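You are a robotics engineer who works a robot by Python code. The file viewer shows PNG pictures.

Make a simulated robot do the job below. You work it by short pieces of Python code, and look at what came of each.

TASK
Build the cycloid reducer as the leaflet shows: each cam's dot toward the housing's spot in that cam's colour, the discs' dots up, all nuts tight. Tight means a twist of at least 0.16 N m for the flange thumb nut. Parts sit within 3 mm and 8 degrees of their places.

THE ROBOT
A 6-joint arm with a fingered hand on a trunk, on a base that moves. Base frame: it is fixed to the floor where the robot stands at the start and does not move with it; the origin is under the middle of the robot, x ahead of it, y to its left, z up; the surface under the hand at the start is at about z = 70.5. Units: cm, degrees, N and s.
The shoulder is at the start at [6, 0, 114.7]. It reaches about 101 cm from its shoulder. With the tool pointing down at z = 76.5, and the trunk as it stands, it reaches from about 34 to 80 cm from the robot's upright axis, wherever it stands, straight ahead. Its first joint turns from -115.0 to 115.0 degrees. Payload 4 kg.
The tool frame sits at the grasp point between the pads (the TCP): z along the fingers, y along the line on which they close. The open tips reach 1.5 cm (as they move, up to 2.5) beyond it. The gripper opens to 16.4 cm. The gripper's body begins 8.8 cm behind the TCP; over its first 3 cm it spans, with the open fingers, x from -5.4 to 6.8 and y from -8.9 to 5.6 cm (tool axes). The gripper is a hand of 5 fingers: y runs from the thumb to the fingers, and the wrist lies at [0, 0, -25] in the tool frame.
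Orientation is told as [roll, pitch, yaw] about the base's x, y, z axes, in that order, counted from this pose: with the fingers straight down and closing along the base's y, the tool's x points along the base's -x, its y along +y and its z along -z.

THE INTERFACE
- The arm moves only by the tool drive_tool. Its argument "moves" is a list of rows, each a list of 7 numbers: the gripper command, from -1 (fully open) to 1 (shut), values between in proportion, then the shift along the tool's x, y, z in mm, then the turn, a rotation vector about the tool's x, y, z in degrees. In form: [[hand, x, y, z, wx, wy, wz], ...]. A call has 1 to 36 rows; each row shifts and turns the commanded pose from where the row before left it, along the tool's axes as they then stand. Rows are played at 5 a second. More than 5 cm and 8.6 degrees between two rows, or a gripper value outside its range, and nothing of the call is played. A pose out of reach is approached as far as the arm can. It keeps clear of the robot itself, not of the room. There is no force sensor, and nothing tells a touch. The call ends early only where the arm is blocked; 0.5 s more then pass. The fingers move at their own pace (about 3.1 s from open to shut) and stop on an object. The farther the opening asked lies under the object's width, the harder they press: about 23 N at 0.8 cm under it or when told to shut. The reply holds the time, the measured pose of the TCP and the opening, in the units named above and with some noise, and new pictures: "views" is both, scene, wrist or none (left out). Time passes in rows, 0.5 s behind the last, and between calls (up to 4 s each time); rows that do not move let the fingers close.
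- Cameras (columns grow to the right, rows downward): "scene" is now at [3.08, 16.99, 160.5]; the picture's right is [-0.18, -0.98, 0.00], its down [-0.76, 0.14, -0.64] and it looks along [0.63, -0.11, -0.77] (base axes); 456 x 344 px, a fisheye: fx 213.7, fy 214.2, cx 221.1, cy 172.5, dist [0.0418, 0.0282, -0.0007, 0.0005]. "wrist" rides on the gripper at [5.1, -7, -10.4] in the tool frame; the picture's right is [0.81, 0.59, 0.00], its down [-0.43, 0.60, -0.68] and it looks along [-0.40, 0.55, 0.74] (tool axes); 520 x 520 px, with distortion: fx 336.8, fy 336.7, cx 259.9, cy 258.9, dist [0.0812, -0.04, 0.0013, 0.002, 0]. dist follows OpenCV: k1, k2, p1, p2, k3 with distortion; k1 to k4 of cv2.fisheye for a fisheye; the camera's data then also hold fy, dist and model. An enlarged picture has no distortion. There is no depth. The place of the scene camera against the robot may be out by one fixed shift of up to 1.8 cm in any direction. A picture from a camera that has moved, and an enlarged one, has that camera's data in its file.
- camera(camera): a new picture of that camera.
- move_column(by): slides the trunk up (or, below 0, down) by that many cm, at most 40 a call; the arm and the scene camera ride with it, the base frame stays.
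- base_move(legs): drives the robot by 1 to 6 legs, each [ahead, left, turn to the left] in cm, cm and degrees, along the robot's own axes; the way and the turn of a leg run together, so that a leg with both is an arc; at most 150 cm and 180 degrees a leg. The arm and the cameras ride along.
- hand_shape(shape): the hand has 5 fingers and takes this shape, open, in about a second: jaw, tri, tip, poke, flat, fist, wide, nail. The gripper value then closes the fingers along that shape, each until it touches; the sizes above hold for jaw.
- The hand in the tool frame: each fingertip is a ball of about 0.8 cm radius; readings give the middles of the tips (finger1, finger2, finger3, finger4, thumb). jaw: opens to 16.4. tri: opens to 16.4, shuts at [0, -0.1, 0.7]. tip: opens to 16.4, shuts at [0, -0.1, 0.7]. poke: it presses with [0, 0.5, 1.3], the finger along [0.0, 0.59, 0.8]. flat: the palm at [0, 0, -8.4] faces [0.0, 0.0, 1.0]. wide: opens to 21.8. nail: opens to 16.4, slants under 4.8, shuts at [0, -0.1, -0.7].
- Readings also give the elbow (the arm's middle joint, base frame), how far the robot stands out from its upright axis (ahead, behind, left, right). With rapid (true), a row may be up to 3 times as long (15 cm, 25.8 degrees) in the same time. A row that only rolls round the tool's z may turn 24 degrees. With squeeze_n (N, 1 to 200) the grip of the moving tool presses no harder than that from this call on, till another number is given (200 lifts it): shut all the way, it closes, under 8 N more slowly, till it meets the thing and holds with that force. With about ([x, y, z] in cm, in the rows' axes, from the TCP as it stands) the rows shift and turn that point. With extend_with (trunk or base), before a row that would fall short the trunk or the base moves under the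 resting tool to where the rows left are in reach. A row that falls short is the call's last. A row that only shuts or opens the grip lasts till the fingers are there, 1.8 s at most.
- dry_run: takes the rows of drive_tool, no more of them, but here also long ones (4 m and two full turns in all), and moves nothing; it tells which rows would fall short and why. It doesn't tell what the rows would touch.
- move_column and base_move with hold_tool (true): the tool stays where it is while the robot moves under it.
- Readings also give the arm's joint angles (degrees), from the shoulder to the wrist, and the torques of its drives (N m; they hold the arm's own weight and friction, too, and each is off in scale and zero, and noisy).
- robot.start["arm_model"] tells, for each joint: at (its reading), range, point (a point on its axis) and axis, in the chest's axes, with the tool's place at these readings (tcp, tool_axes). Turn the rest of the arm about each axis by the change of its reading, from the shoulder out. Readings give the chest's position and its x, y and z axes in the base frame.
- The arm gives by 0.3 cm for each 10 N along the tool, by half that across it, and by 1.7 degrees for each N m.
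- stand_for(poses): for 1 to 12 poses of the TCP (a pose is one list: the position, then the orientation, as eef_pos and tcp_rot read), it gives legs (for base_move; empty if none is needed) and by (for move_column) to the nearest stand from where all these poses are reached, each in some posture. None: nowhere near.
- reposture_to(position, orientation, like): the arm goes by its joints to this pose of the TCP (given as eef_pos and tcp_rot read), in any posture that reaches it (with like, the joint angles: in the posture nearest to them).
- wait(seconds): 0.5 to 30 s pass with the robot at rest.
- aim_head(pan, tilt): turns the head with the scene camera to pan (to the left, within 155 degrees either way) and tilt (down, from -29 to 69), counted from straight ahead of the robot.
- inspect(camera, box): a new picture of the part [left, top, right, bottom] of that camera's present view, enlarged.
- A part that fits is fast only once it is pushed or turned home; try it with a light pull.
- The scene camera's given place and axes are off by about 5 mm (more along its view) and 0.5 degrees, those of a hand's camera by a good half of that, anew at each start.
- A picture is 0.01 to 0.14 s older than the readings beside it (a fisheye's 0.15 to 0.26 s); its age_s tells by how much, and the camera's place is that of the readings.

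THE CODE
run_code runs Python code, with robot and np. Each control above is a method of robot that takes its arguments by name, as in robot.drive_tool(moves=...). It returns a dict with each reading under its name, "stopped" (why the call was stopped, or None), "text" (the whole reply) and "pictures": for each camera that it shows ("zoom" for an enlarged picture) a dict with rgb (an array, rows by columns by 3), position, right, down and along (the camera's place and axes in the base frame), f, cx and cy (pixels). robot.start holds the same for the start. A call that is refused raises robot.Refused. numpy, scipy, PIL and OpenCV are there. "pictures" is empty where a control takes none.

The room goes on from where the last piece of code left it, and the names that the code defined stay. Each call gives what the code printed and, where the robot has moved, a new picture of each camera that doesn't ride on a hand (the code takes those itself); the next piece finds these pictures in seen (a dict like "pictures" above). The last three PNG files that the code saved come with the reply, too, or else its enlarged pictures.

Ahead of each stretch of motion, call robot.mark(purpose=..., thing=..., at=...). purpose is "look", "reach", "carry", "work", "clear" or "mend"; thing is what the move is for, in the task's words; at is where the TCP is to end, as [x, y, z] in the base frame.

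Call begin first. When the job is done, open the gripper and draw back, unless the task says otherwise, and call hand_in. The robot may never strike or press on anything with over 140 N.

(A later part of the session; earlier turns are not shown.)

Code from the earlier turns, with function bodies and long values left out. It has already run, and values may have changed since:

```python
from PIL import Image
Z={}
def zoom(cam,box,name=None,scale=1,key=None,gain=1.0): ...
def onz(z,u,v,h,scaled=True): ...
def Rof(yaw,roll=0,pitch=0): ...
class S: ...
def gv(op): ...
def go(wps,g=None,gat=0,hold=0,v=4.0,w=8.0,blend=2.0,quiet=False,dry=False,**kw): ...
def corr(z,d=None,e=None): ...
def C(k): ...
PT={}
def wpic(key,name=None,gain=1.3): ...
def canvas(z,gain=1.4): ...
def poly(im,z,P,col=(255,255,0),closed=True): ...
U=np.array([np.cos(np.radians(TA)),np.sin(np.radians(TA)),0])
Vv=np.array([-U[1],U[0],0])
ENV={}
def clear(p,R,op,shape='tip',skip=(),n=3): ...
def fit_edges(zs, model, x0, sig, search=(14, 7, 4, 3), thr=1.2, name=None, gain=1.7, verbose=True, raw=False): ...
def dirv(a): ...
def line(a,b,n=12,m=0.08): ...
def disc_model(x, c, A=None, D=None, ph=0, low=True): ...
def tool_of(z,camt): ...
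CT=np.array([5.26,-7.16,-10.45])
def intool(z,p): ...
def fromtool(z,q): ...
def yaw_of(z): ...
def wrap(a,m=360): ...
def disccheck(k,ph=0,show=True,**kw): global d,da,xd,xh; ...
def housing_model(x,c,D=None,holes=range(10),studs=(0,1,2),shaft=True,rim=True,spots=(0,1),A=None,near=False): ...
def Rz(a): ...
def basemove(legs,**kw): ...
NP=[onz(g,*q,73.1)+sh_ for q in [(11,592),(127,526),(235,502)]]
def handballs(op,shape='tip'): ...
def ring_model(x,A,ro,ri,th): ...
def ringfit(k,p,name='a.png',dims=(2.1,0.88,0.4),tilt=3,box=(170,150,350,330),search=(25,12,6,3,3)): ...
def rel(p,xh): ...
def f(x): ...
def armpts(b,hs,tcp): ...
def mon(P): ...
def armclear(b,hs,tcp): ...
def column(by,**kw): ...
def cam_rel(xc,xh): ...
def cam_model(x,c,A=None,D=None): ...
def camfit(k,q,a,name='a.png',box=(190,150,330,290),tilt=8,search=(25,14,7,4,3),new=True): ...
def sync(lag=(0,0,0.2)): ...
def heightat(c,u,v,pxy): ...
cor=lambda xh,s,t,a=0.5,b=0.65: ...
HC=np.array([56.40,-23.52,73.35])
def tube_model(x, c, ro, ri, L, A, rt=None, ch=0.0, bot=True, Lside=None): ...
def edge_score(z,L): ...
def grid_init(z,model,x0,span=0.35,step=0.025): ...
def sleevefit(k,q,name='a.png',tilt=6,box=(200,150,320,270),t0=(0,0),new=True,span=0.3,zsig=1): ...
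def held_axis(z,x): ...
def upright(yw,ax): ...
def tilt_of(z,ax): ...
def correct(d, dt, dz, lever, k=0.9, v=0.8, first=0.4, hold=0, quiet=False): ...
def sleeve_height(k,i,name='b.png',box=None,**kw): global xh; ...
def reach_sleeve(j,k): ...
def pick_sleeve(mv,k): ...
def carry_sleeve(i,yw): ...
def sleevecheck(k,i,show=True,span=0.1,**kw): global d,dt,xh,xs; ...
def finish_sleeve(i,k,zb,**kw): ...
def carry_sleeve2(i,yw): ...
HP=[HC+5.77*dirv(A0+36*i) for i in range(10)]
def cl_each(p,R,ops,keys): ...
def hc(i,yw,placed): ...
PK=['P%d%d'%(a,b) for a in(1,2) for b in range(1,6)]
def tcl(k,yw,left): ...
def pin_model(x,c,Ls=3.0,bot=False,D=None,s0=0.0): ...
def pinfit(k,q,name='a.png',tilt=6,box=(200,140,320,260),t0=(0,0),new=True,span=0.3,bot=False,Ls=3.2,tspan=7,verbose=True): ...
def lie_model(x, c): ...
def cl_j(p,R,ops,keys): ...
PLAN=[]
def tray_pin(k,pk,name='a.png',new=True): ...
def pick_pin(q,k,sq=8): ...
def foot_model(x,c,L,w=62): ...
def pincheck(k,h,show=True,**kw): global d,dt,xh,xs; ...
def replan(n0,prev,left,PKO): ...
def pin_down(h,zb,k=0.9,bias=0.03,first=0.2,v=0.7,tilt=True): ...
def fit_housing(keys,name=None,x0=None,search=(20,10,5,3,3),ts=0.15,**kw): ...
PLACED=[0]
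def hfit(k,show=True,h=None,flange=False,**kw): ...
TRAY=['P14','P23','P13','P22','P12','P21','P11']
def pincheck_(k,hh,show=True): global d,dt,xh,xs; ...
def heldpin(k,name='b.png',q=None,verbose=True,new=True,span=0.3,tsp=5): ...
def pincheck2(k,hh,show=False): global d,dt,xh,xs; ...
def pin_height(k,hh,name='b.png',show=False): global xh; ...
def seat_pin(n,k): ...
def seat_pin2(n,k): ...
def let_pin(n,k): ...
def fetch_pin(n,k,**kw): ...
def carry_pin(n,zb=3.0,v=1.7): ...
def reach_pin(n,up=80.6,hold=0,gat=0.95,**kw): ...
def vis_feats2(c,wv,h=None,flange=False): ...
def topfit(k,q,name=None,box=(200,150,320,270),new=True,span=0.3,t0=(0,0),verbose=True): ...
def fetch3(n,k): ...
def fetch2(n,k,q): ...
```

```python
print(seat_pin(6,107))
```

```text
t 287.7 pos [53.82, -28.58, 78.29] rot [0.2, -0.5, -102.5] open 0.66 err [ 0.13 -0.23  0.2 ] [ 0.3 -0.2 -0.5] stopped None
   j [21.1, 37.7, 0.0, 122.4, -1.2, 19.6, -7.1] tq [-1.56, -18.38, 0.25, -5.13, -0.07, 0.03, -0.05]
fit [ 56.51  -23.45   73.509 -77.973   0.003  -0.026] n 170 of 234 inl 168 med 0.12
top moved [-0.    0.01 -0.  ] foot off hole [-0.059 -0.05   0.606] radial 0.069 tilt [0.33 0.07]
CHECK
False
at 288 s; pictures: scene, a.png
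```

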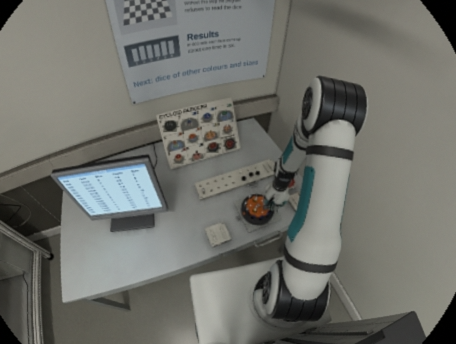

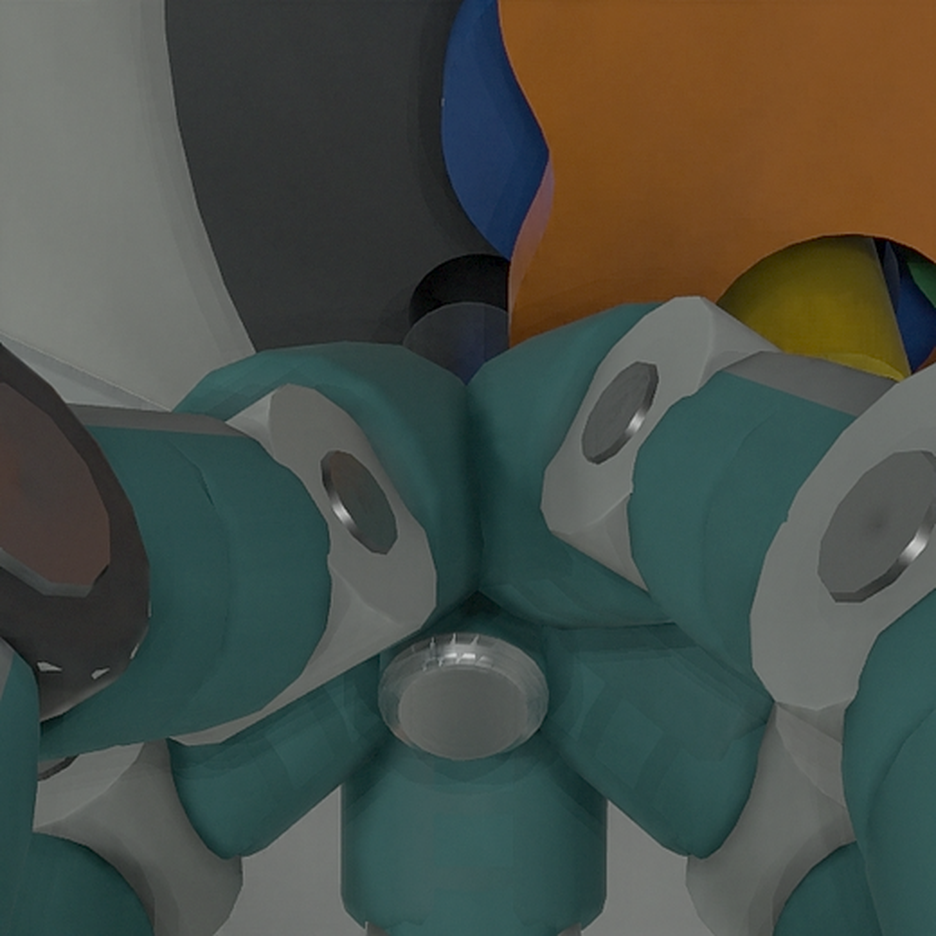

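```python
print(seat_pin2(6,107))
```

```text
t 288.8 pos [54.04, -28.67, 77.21] rot [0.2, -0.5, -102.5] open 0.66 err [ 0.3  -0.36  0.15] [ 0.3 -0.2 -0.5] stopped None
   j [21.1, 39.5, 0.0, 121.6, -1.2, 18.5, -7.0] tq [-0.98, -18.62, 0.36, -4.85, 0.07, -0.05, -0.13]
fit [ 56.552 -23.39   73.333 -77.861  -0.023  -0.079] n 148 of 196 inl 147 med 0.09
top moved [ 0.    0.01 -0.  ] foot off hole [ 0.051 -0.042 -0.489] radial 0.017 tilt [0.31 0.09]
t 290.3 pos [54.04, -28.68, 77.23] rot [0.2, -0.5, -102.5] open 1.94 err [ 0.3  -0.37  0.15] [ 0.3 -0.2 -0.5] stopped None
   j [21.1, 39.5, 0.0, 121.6, -1.2, 18.5, -7.0] tq [-1.1, -18.5, 0.19, -4.78, 0.1, 0.12, -0.12]
fit [ 56.553 -23.386  73.336 -77.85   -0.016  -0.068] n 147 of 196 inl 147 med 0.09
pin top [-0.005 -0.052  3.376]
True
at 290 s; pictures: scene, a.png, b.png
```

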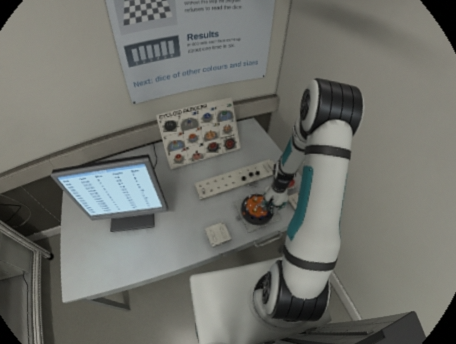

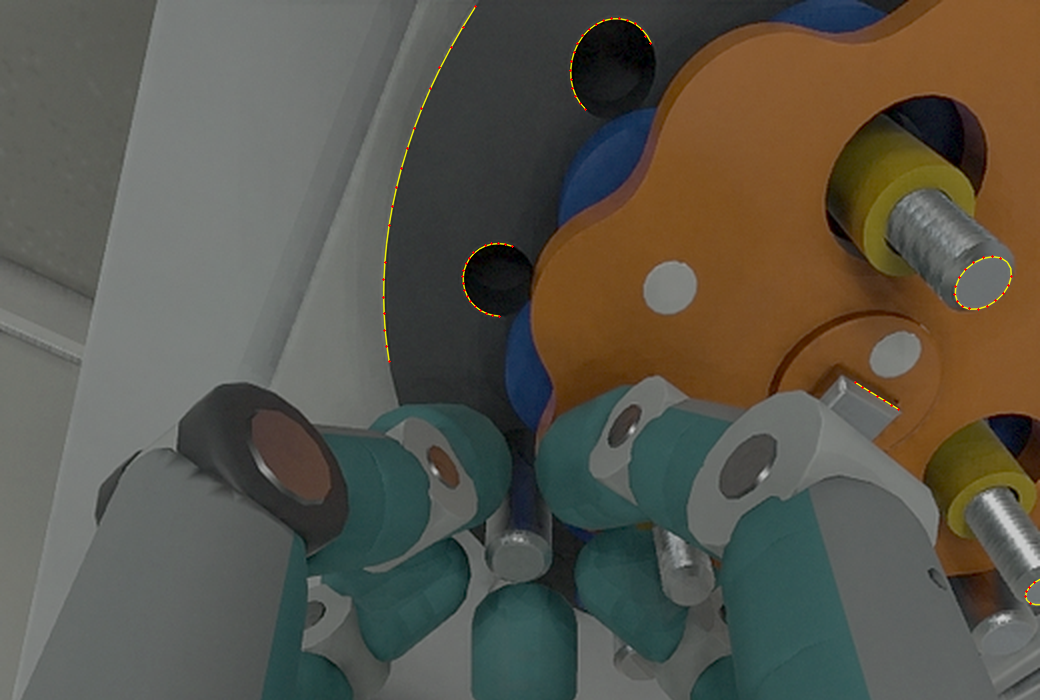

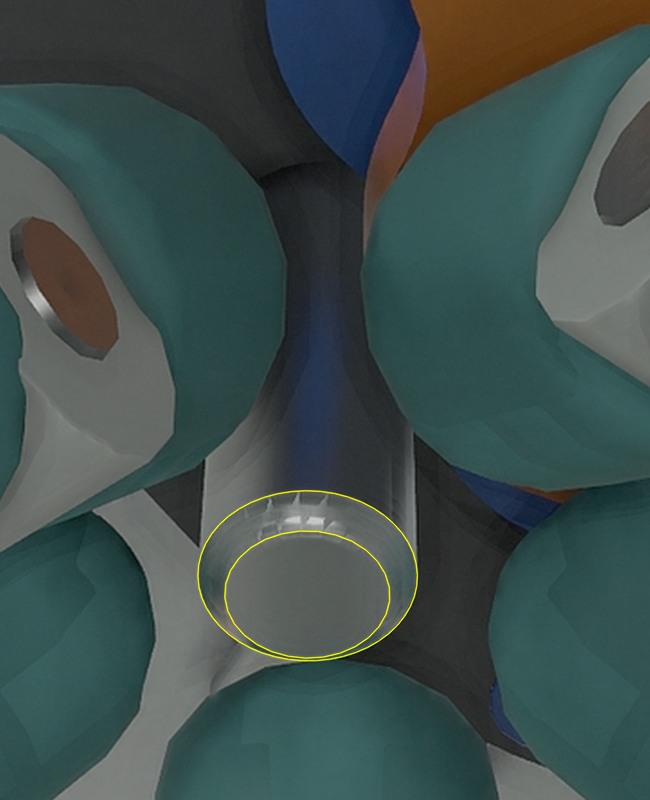

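```python
def lie_model(x,c,ends=True):
    a=dirv(x[3]);v=c['position']-x[:3];n=np.cross(a,v);n/=np.linalg.norm(n);w=np.cross(n,a);h=2.3
    dperp=np.linalg.norm(v-(v@a)*a);sb=0.597/dperp;cb=np.sqrt(1-sb*sb)
    out=[line(x[:3]-a*(h-0.2)+0.597*(s*cb*n+sb*w),x[:3]+a*(h-0.2)+0.597*(s*cb*n+sb*w),30) for s in(1,-1)]
    t=np.radians(np.linspace(-70,70,20))[:,None]
    if ends:
        for s in(1,-1):out.append(x[:3]+s*a*(h-0.15)+0.597*(np.sin(t)*n+np.cos(t)*w))
    return out
z=Z['w84'];c=corr(z)
res=[]
for e1,e2 in(((272,545),(572,262)),((385,560),(705,282))):
    p1=onz(c,*e1,71.05);p2=onz(c,*e2,71.05);d_=p2-p1;print(p1,p2,np.linalg.norm(d_))
    res.append(fit_edges(z,lie_model,list((p1+p2)/2)+[np.degrees(np.arctan2(d_[1],d_[0]))],[1,1,0.02,5],search=(12,6,4,3),thr=0.6))
im=canvas(c,1.4)
for x in res:
    for P in lie_model(x,c):poly(im,c,P,(255,255,0),False)
Image.fromarray(im).save('a.png')
T0=ENV['tray'][1]
uvw=lambda p:np.array([(p-T0)@U,(p-T0)@Vv]).round(2)
print('A',uvw(res[0][:3]),'B',uvw(res[1][:3]))
print('wall foot',[uvw(onz(c,*uv,70.45)) for uv in((245,718),(930,80))],'wall top',[uvw(onz(c,*uv,72.0)) for uv in((297,790),(930,230))])
print('nuts',[uvw(np.array(p)) for p in NP],'nut tops',[uvw(onz(c,*uv,73.35)) for uv in((797,768),)])
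print('HC',uvw(HC),'red',uvw(ENV['red'][1]),ENV['rstand'],uvw(ENV['rstand'][1]))
print({k:uvw(PT[k]) for k in PK})
```

```text
[ 70.703 -28.11   71.05 ] [ 69.894 -23.711  71.05 ] 4.472402312506246
fit [ 70.339 -25.946  71.041 100.534] n 85 of 100 inl 69 med 0.38
[ 71.99  -27.396  71.05 ] [ 71.275 -22.944  71.05 ] 4.509061665695311
fit [ 71.538 -25.159  71.05   95.898] n 72 of 100 inl 46 med 0.28
A [-7.41 -5.74] B [-6.07 -5.22]
wall foot [array([ -5.2 , -10.67]), array([-5.21, -0.36])] wall top [array([ -5.18, -10.44]), array([-5.2 , -1.33])]
nuts [array([-2.15, -2.15]), array([-1.19, -6.8 ]), array([ -1.65, -10.5 ])] nut tops [array([-1.51, -6.7 ])]
HC [-20.52  -0.42] red [-11.85 -22.24] ('box', array([ 69.483, -43.018,  73.2  ]), (4.5, 4.5), 72.0) [-11.85 -22.24]
{'P11': array([-2.26, 19.56]), 'P12': array([-2.28, 15.58]), 'P13': array([-2.27, 11.63]), 'P14': array([-2.28,  7.63]), 'P15': array([-2.3 ,  3.68]), 'P21': array([ 2.09, 19.52]), 'P22': array([ 2.11, 15.57]), 'P23': array([ 2.07, 11.61]), 'P24': array([2.08, 7.63]), 'P25': array([2.02, 3.67])}
at 290 s; pictures: a.png
```

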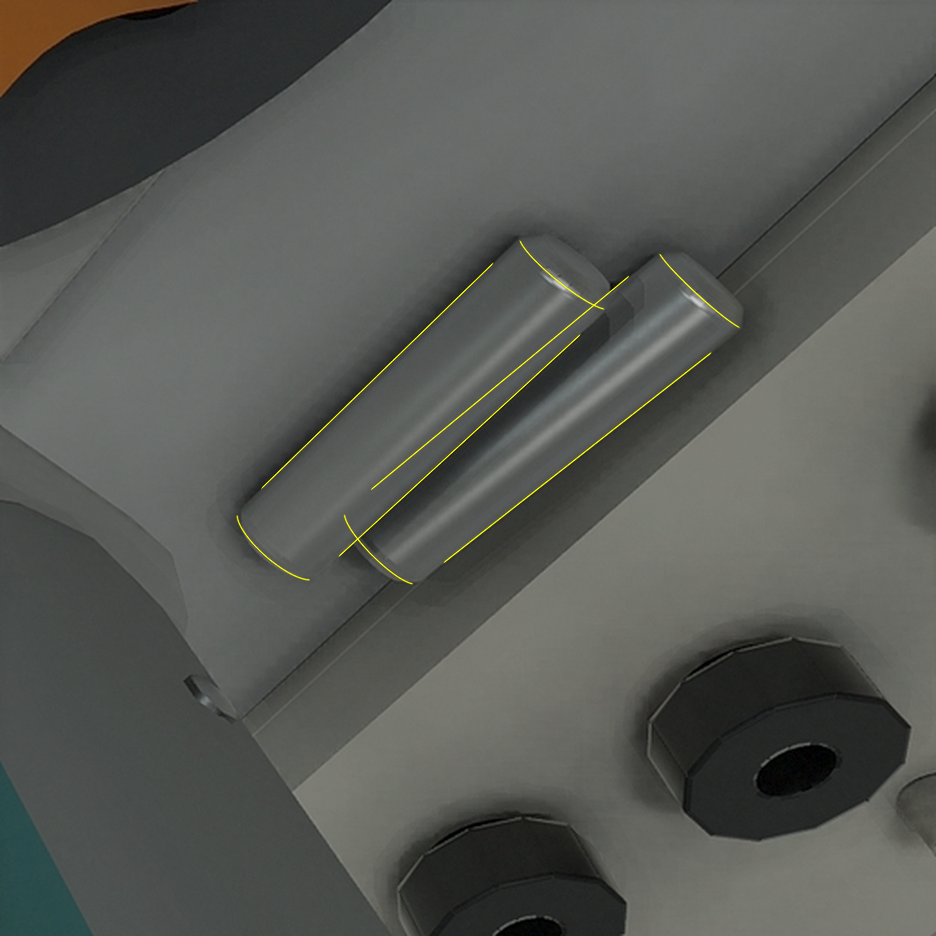

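```python
def tw(u,v,z): return np.r_[(T0+u*U+v*Vv)[:2],z]
ENV['tray']=('box',T0,(5.2,22.6),72.0)
for k in PK:
    if k!='P11':ENV.pop(k,None)
for i in(6,7,8):ENV.pop('Q%d'%i,None)
for i in PLACED:ENV['Q%d'%i]=('cyl',HP[i],0.6,76.75)
ENV['red']=('cyl',ENV['red'][1],4.73,73.2)
YA=-86
for u,h in((-8.25,1.9),(-8.8,1.5),(-9.2,0.8)):
    print(clear(tw(u,-5.85,70.45+h+0.7),Rof(YA),2.0,'tip',n=4))
robot.mark(purpose='clear',thing='ring pin',at=[S.p[0],S.p[1],80.8])
r=go([(np.r_[S.p[:2],80.8],None,2)])
robot.mark(purpose='mend',thing='dropped ring pin',at=tw(-8.25,-5.85,74.2).tolist())
r=robot.hand_shape(shape='tip');S.g=-1.0
e0=np.array([0.3,-0.3,0.2]);tg=tw(-8.25,-5.85,74.3)
r=go([(np.r_[tg[:2],80.6]-e0,Rof(YA),1.9),(tg-e0,None,1.2)],g=gv(2.0),blend=1.5,hold=1);print(r['fingertips'])
wpic('w108f','a.png');z=zoom('wrist',[180,110,340,270],'b.png',1.8,key='w108',gain=1.4)
```

```text
[(0.41, 'tray', 'f2'), (0.6, 'red', 'f4'), (1.45, 'plate', 'th'), (1.48, 'rstand', 'f4')]
[(0.58, 'red', 'f4'), (0.6, 'tray', 'f2'), (0.78, 'plate', 'th'), (0.99, 'housing', 'th')]
[(0.01, 'plate', 'th'), (0.34, 'housing', 'th'), (0.5, 'tray', 'f2'), (0.67, 'red', 'f4')]
t 291.3 pos [54.03, -28.6, 80.95] rot [0.2, -0.5, -102.5] open 1.94 err [ 0.29 -0.29  0.15] [ 0.3 -0.2 -0.5] stopped None
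   j [20.9, 33.9, 0.0, 123.2, -1.0, 22.5, -7.1] tq [-1.44, -17.65, 0.1, -5.59, -0.02, 0.13, -0.07]
t 295.9 pos [69.44, -26.42, 74.17] rot [0.0, 0.0, -86.2] open 2.08 err [ 0.2  -0.49  0.07] [ 0.   0.  -0.2] stopped None
   j [13.6, 55.7, 0.0, 91.6, 0.0, 32.5, -16.8] tq [-1.4, -24.15, 0.23, -6.94, 0.01, 0.08, -0.06]
[[11.23, -3.62, -1.18], [0.98, 1.46, 0.57], [-0.98, 1.46, 0.61], [-11.34, -3.69, -1.13], [0.03, -1.76, 0.56]]
at 296 s; pictures: scene, a.png, b.png
```

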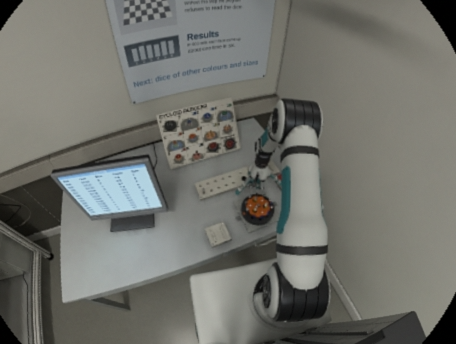

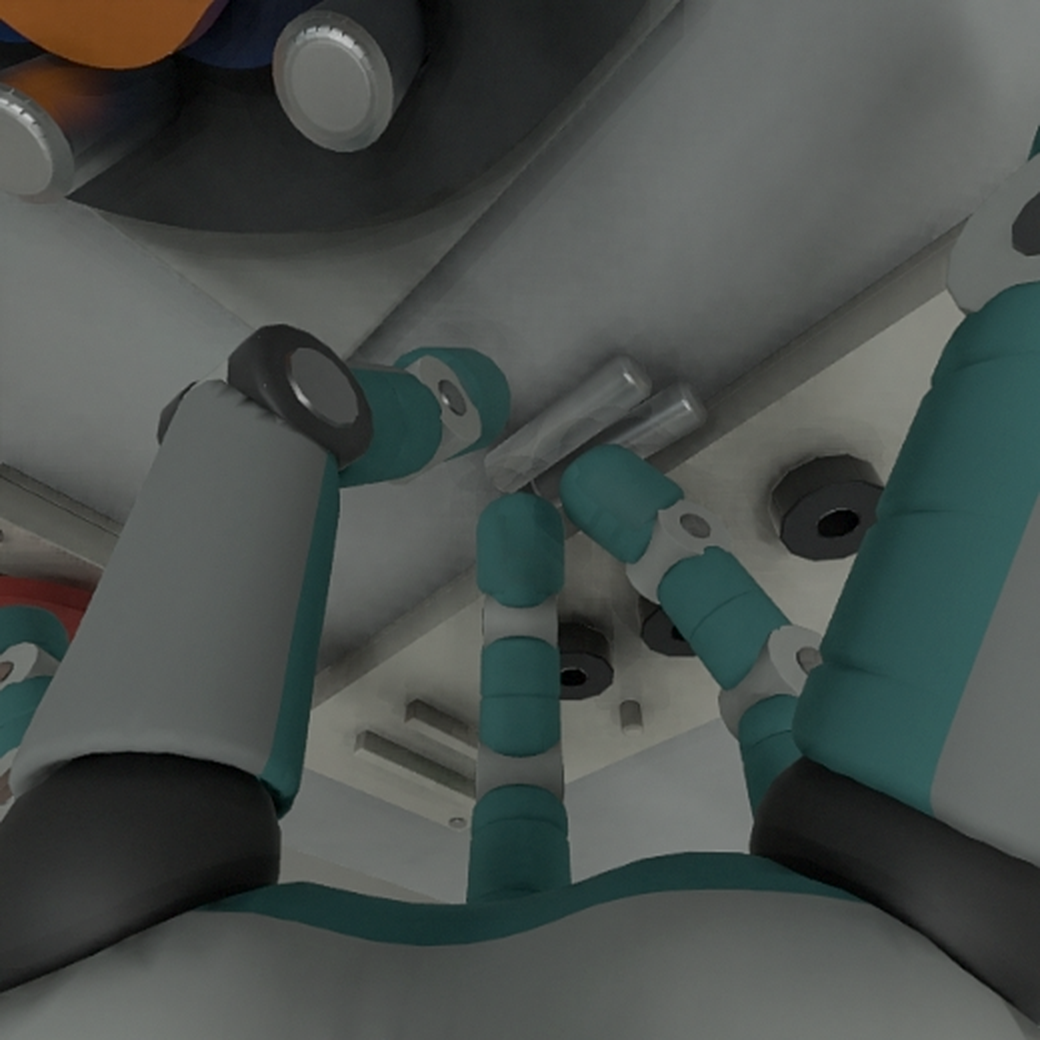

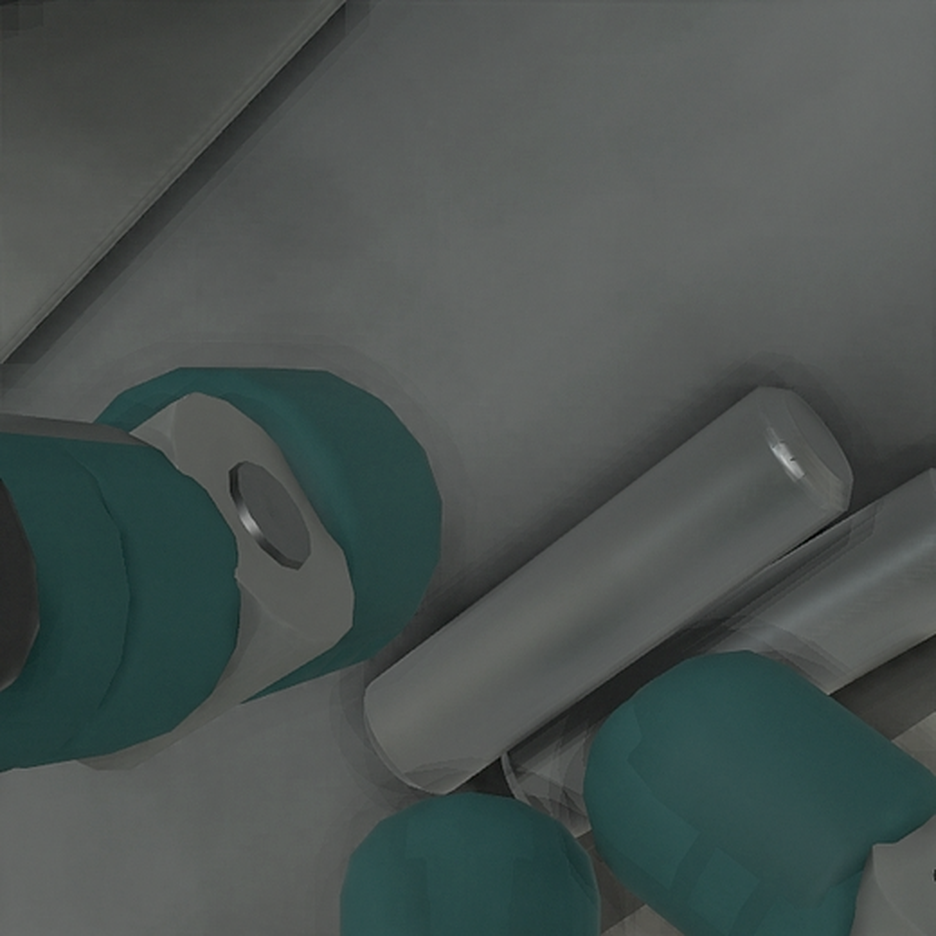

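```python
def axv(az,el): return np.cos(np.radians(el))*dirv(az)+np.array([0,0,np.sin(np.radians(el))])
def pin3(x,c,parts=(0,1,2,3,4)):
    a=axv(x[3],x[4]);v=c['position']-x[:3];n=np.cross(a,v);n/=np.linalg.norm(n);w=np.cross(n,a);h=2.3
    sb=0.597/np.linalg.norm(v-(v@a)*a);cb=np.sqrt(1-sb*sb)
    out=[line(x[:3]-a*(h-0.2)+0.597*(s*cb*n+sb*w),x[:3]+a*(h-0.2)+0.597*(s*cb*n+sb*w),40) for s in(1,-1)]
    t=np.radians(np.linspace(-75,75,20))[:,None];ring=np.sin(t)*n+np.cos(t)*w;back=np.sin(t)*n-np.cos(t)*w
    for s in(1,-1):out.append(x[:3]+s*a*(h-0.15)+0.597*ring)
    s=1 if v@a>0 else -1
    out.append(x[:3]+s*a*h+0.446*back)
    return [out[i] for i in parts]
def drawpins(z,xs_,name,gain=1.4):
    c=corr(z);im=canvas(c,gain)
    for x in xs_:
        for P in pin3(x,c):poly(im,c,P,(255,255,0),False)
    Image.fromarray(im).save(name)
z=zoom('wrist',[210,130,380,300],None,1.8,key='w108b');c=corr(z)
xa=grid_init(z,pin3,np.r_[res[0],0],0.5,0.04);xa=fit_edges(z,pin3,xa,[1,1,0.1,5,0.1],search=(10,6,4,3),thr=0.6)
xb=np.r_[res[1],0];xb[:3]+=xa[:3]-res[0][:3]
mb=lambda x,c:pin3(x,c,(0,1,2,4));xb=fit_edges(z,mb,xb,[1,1,0.005,5,0.1],search=(6,4,3),thr=0.6)
drawpins(z,[xa,xb],'a.png')
pt,Rt=tool_of(z,CT);print('tool',pt,uvw(pt),'A',uvw(xa[:3]),intool(z,xa[:3]),'B',uvw(xb[:3]),intool(z,xb[:3]))
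c=C('w108');zt=xa[2]-0.6
print('plate foot',[uvw(onz(c,*uv,zt)) for uv in((10,365),(345,5))],'top',[uvw(onz(c,*uv,zt+0.55)) for uv in((2,352),(335,2))])
```

```text
fit [ 70.577 -25.931  70.9   100.506  -0.02 ] n 118 of 140 inl 102 med 0.16
fit [ 71.804 -25.161  70.909  96.164  -0.017] n 74 of 120 inl 59 med 0.12
tool [ 69.4   -26.48   74.206] [-8.44 -6.06] A [-7.17 -5.78] [0.486 1.227 3.297] B [-5.81 -5.28] [1.175 2.502 3.278]
plate foot [array([-11.8 ,  -7.87]), array([-11.84,  -3.91])] top [array([-12.02,  -7.51]), array([-12.01,  -3.79])]
at 296 s; pictures: a.png
```

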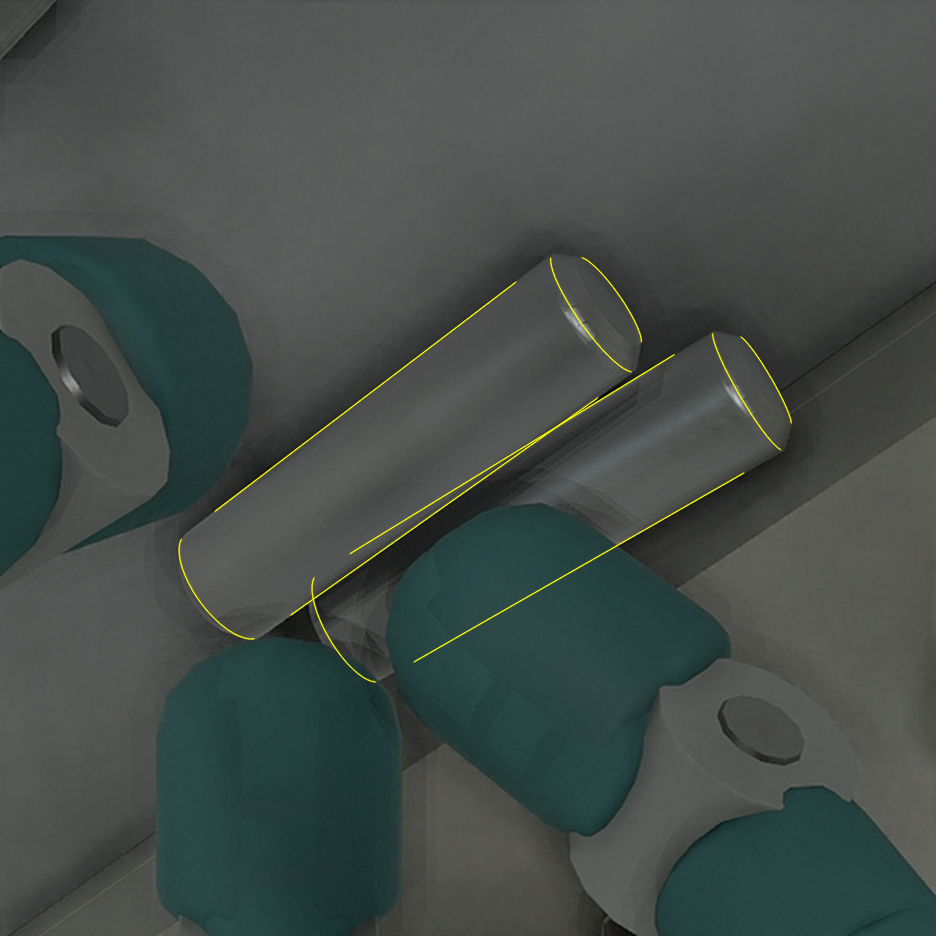

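```python
robot.mark(purpose='mend',thing='dropped ring pin',at=tw(-9.1,-5.85,71.8).tolist())
P0=S.p.copy();R0=S.R.copy();tp=lambda x,y,z:P0+R0@np.array([x,y,z])
r=go([(tp(0.15,0.2,1.3),None,0.7),(tp(0.15,-0.1,1.75),None,0.3),(tp(0.15,-0.45,2.1),None,0.3),(tp(0.15,-0.62,2.5),None,0.3)],blend=0.15);print(r['fingertips'])
z=zoom('wrist',[190,150,360,320],'a.png',1.8,key='w109',gain=1.4)
```

```text
t 297.8 pos [69.33, -26.4, 72.94] rot [1.1, -0.4, -86.3] open 2.11 err [ 0.72 -0.57  1.34] [  0.6  -1.1 -86.3] stopped None
   j [13.6, 57.1, 0.0, 91.7, 0.0, 30.0, -16.7] tq [-2.37, -8.27, 0.22, 2.2, 0.16, 1.67, -0.12]
[[11.28, -3.62, -1.09], [1.07, 1.64, 0.72], [-0.98, 1.1, 0.35], [-11.34, -3.69, -1.13], [0.03, -1.76, 0.56]]
at 298 s; pictures: scene, a.png
```

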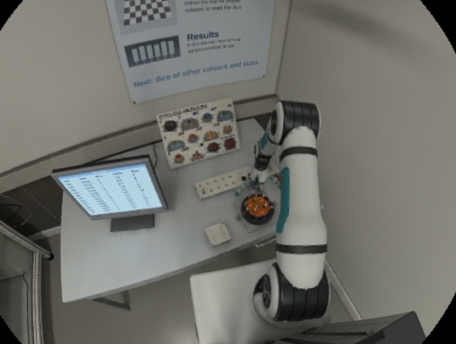

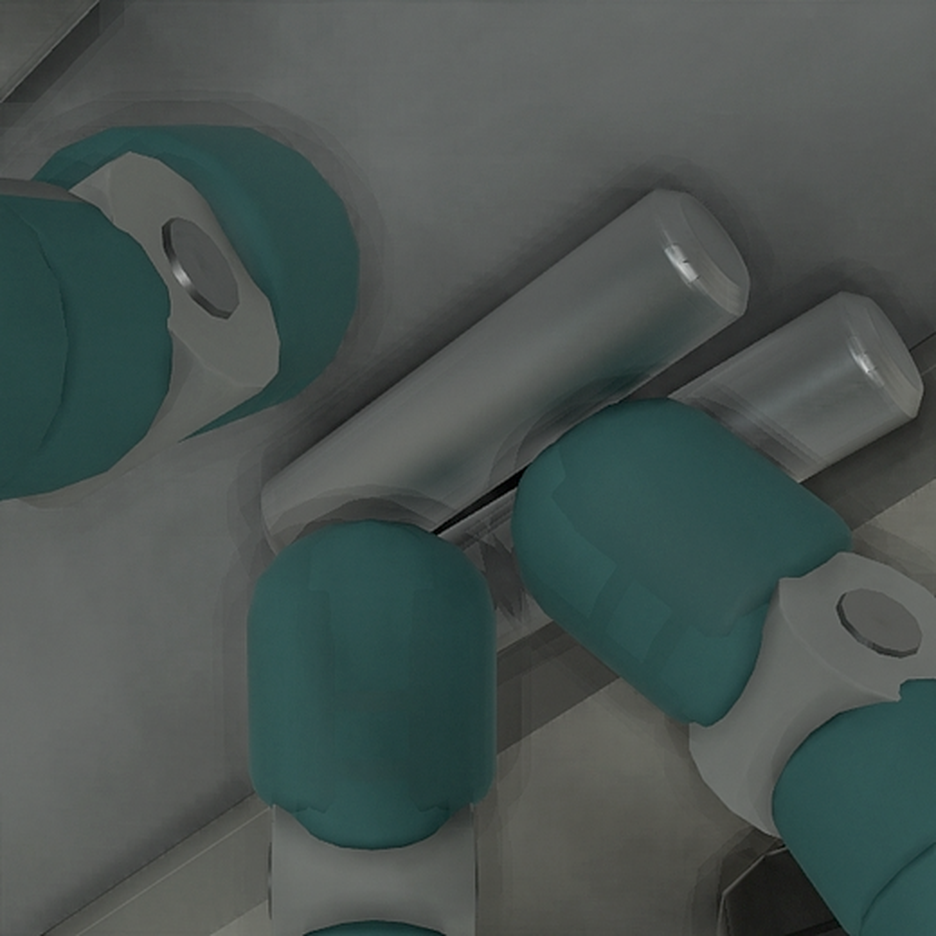

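```python
RT=R0.copy();PT0=P0.copy();R0=np.diag([-1.,1,-1]);print(np.abs(Rof(YA)-S.R).max())
tp=lambda x,y,z:PT0+RT@np.array([x,y,z])
r=go([(tp(0.15,-0.1,1.2),None,0.7),(tp(0.15,-0.1,0.75),Rof(-83),0.5)],blend=0.1);print(r['fingertips'])
def two_pins(k,xa0,xb0,name='a.png',box=(190,140,370,320),span=0.5):
    z=zoom('wrist',box,None,1.8,key=k);out=[]
    for x0,parts in((xa0,(0,1,2,3,4)),(xb0,(0,1,2,4))):
        if x0 is None:continue
        m=lambda x,c:pin3(x,c,parts);x=grid_init(z,m,x0,span,0.04);x=fit_edges(z,m,x,[1,1,0.1,5,0.1],search=(10,6,4,3),thr=0.6);out.append(x)
        print('   uv',uvw(x[:3]),'in tool',intool(z,x[:3]))
    drawpins(z,out,name);return out
xa,xb=two_pins('w110',xa,xb)
```

```text
0.0
t 298.9 pos [69.16, -26.21, 73.54] rot [0.3, 0.0, -83.4] open 1.94 err [ 0.03 -0.42  0.19] [ 0.  -0.3 -0.4] stopped None
   j [13.5, 56.4, 0.0, 91.7, 0.2, 31.6, -19.9] tq [-0.92, -22.3, 0.23, -7.22, 0.1, -0.05, -0.11]
[[11.28, -3.62, -1.09], [1.09, 1.26, 0.57], [-1.05, 2.29, 1.11], [-11.34, -3.69, -1.13], [0.03, -1.76, 0.56]]
fit [ 70.892 -25.742  70.865 100.648  -0.055] n 101 of 140 inl 87 med 0.08
   uv [-6.82 -5.66] in tool [0.327 1.563 2.69 ]
fit [ 71.891 -25.037  70.995  99.414  -0.026] n 52 of 120 inl 49 med 0.26
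   uv [-5.7  -5.18] in tool [0.914 2.636 2.561]
at 299 s; pictures: scene, a.png
```

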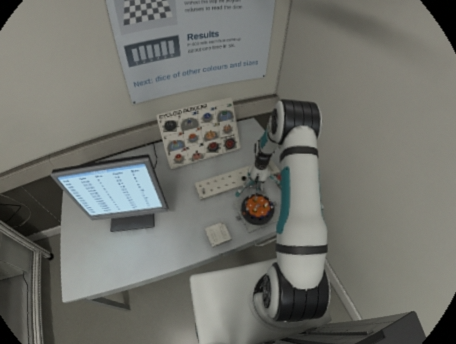

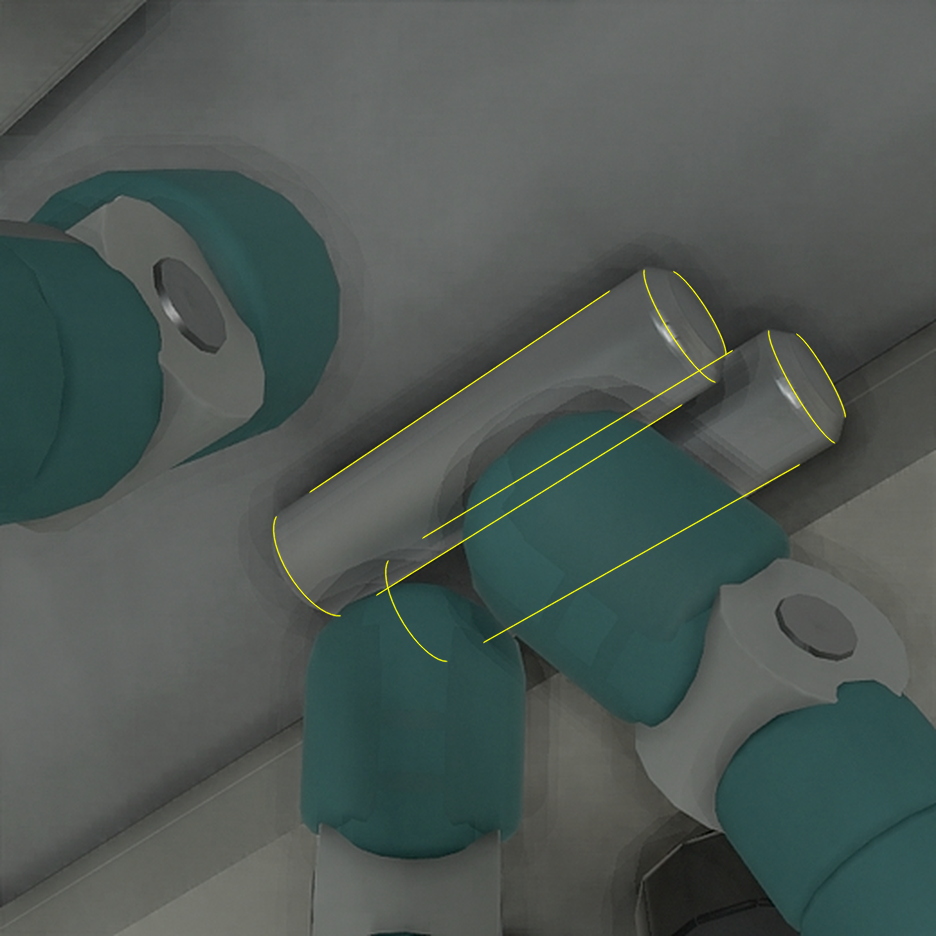

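```python
PT0=S.p.copy();RT=S.R.copy()
r=go([(tp(0.2,0.65,-0.05),None,0.4)],g=gv(1.4),hold=1);print(r['fingertips'])
xa,xb=two_pins('w111',xa,xb,span=0.3)
```

```text
t 300.0 pos [69.84, -25.99, 73.6] rot [0.2, 0.2, -83.5] open 1.38 err [ 0.09 -0.48  0.2 ] [ 0.2 -0.2 -0.5] stopped None
   j [13.1, 56.9, 0.0, 90.4, 0.3, 32.5, -19.5] tq [-1.25, -24.01, 0.17, -6.98, 0.02, 0.0, -0.11]
[[11.11, -3.67, -0.91], [0.85, 1.19, 0.57], [-0.75, 1.11, 0.58], [-11.34, -3.69, -1.13], [0.03, -1.54, 0.63]]
fit [ 70.651 -25.819  71.106 101.769  -0.043] n 62 of 140 inl 41 med 0.76
   uv [-7.08 -5.68] in tool [0.139 0.668 2.501]
fit [ 71.629 -25.173  70.805 100.523  -0.03 ] n 65 of 120 inl 54 med 0.11
   uv [-5.98 -5.26] in tool [0.67  1.714 2.801]
at 300 s; pictures: scene, a.png
```

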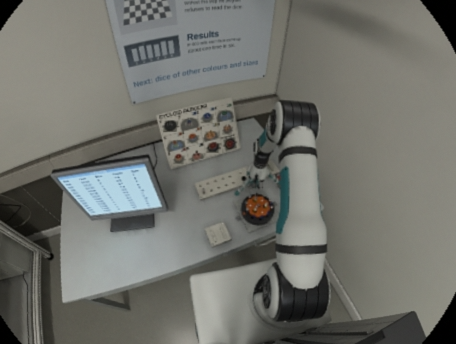

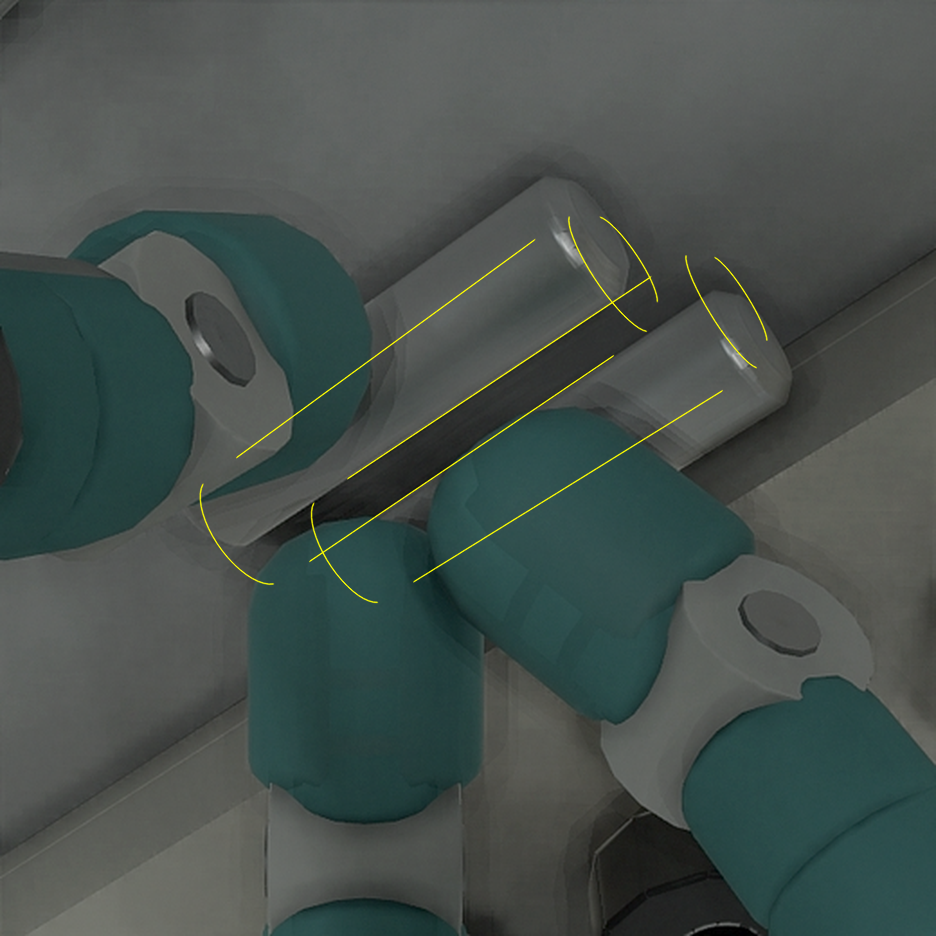

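```python
def find_pin(z,x0,du=1.5,dv=0.5,da=8,parts=(0,1,2,3,4),zs=0.05):
    c=corr(z);best=(-1,None);m=lambda x,c:pin3(x,c,parts)
    for a in np.arange(-da,da+.1,2):
        for u in np.arange(-du,du+.01,0.05):
            x=np.array(x0,float);x[:3]+=u*dirv(x0[3]+90);x[3]+=a;s=edge_score(z,pin3(x,c,(0,1)))
            if s>best[0]:best=(s,x)
    xb_=best[1];best=(-1,None)
    for v in np.arange(-dv,dv+.01,0.03):
        x=xb_.copy();x[:3]+=v*dirv(x[3]);s=edge_score(z,m(x,c))
        if s>best[0]:best=(s,x)
    x=fit_edges(z,m,best[1],[1,1,zs,5,0.1],search=(6,4,3),thr=0.6);print('   uv',uvw(x[:3]),'in tool',intool(z,x[:3]));return x
z=zoom('wrist',[190,130,370,310],None,1.8,key='w112');c=corr(z)
zoom('wrist',[190,130,370,310],'b.png',1.8,gain=1.4)
xa=find_pin(z,np.r_[tw(-7.9,-5.7,70.92),100.5,0],du=0.8)
xb=find_pin(z,np.r_[tw(-5.7,-5.2,70.92),101,0],du=0.2,parts=(0,1,2,4))
drawpins(z,[xa,xb],'a.png')
```

```text
fit [ 70.299 -25.923  70.904 100.563   0.033] n 100 of 140 inl 91 med 0.1
   uv [-7.44 -5.71] in tool [0.076 0.306 2.702]
fit [ 72.068 -25.103  70.912 101.427  -0.011] n 64 of 120 inl 59 med 0.06
   uv [-5.54 -5.28] in tool [0.69  2.158 2.694]
at 300 s; pictures: b.png, a.png
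```

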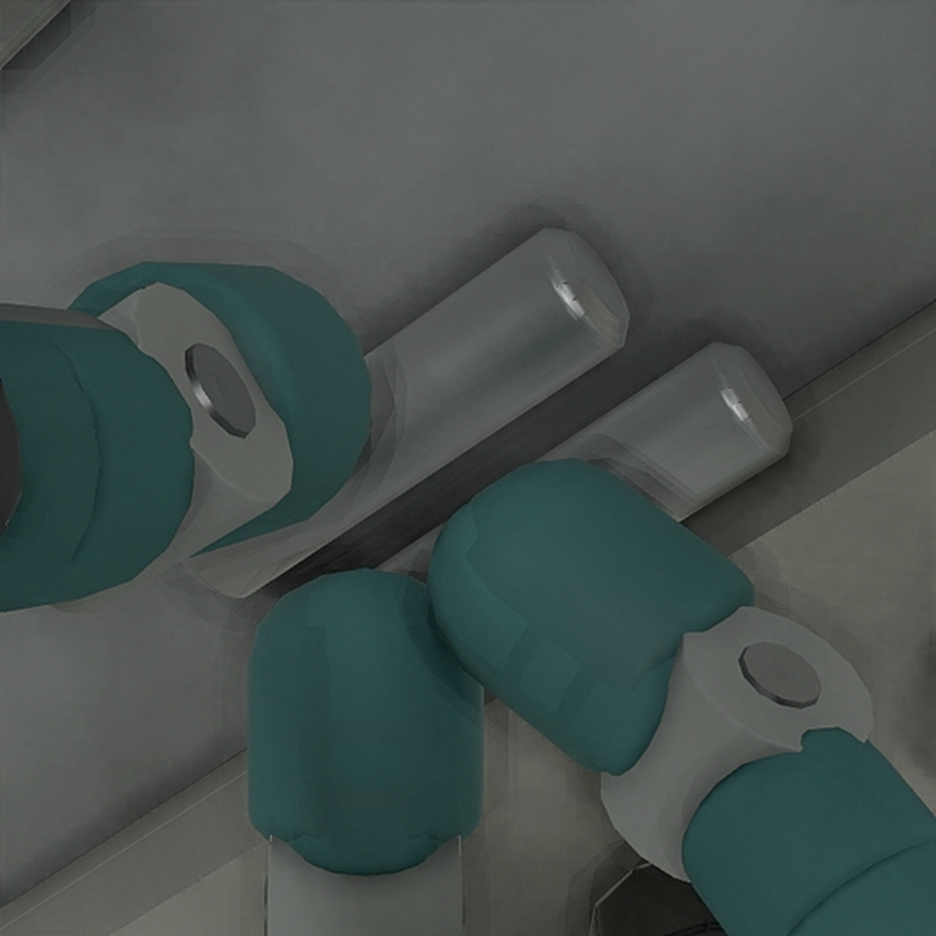

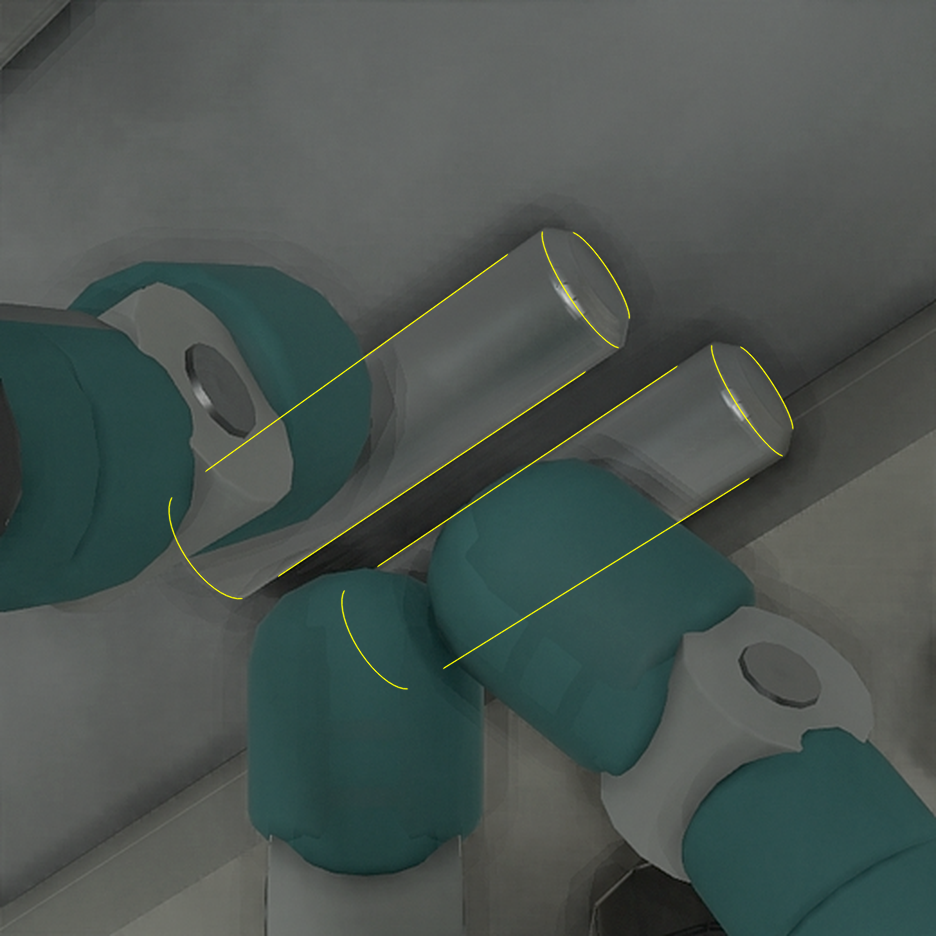

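```python
z=Z['w109'];x1=find_pin(z,np.r_[tw(-7.1,-5.75,70.92),100.5,0],du=0.4,zs=0.3);x2=find_pin(z,np.r_[tw(-5.8,-5.28,x1[2]),97,0],du=0.3,parts=(0,1,2,4),zs=0.05)
drawpins(z,[x1,x2],'a.png');pt,Rt=tool_of(z,CT)
for x in(x1,x2):
    c0=intool(z,x[:3]);a=Rt.T@axv(x[3],x[4])
    for f in([1.07,1.64,0.72],[-0.98,1.1,0.35]):
        q=np.array(f)+[0.02,0.12,0]-c0;s=q@a;print('along',s.round(2),'perp',(q-s*a).round(2),np.linalg.norm(q-s*a).round(2))
z=Z['w112'];c=corr(z)
# the visible tips as spheres: fit the outline of finger 3 and finger 2
def ball_model(x,c,a0,a1):
    v=x[:3]-c['position'];D=np.linalg.norm(v);v/=D;r_=np.array(c['right']);r_=r_-(r_@v)*v;r_/=np.linalg.norm(r_);d_=np.cross(v,r_)
    t=np.radians(np.linspace(a0,a1,40))[:,None];return [x[:3]+x[3]*(np.cos(t)*r_-np.sin(t)*d_)]
im=canvas(c,1.4)
for f in S.last['fingertips'][1:3]+S.last['fingertips'][4:]:
    for P in ball_model(np.r_[fromtool(z,np.array(f)+[0.02,0.12,0]),0.8],c,0,360):poly(im,c,P,(255,255,0),False)
Image.fromarray(im).save('b.png')
```

```text
fit [ 70.368 -25.924  70.9   100.95    0.046] n 97 of 140 inl 89 med 0.12
   uv [-7.37 -5.72] in tool [0.49  0.883 2.1  ]
fit [ 71.889 -25.147  70.909  97.078   0.004] n 64 of 120 inl 59 med 0.11
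   uv [-5.72 -5.29] in tool [1.171 2.45  2.112]
along 0.5 perp [ 0.1   0.94 -1.37] 1.67
along -1.46 perp [-0.01  0.15 -1.77] 1.78
along -0.02 perp [-0.06 -0.69 -1.39] 1.56
along -2.03 perp [-0.1  -1.35 -1.79] 2.24
at 300 s; pictures: a.png, b.png
```

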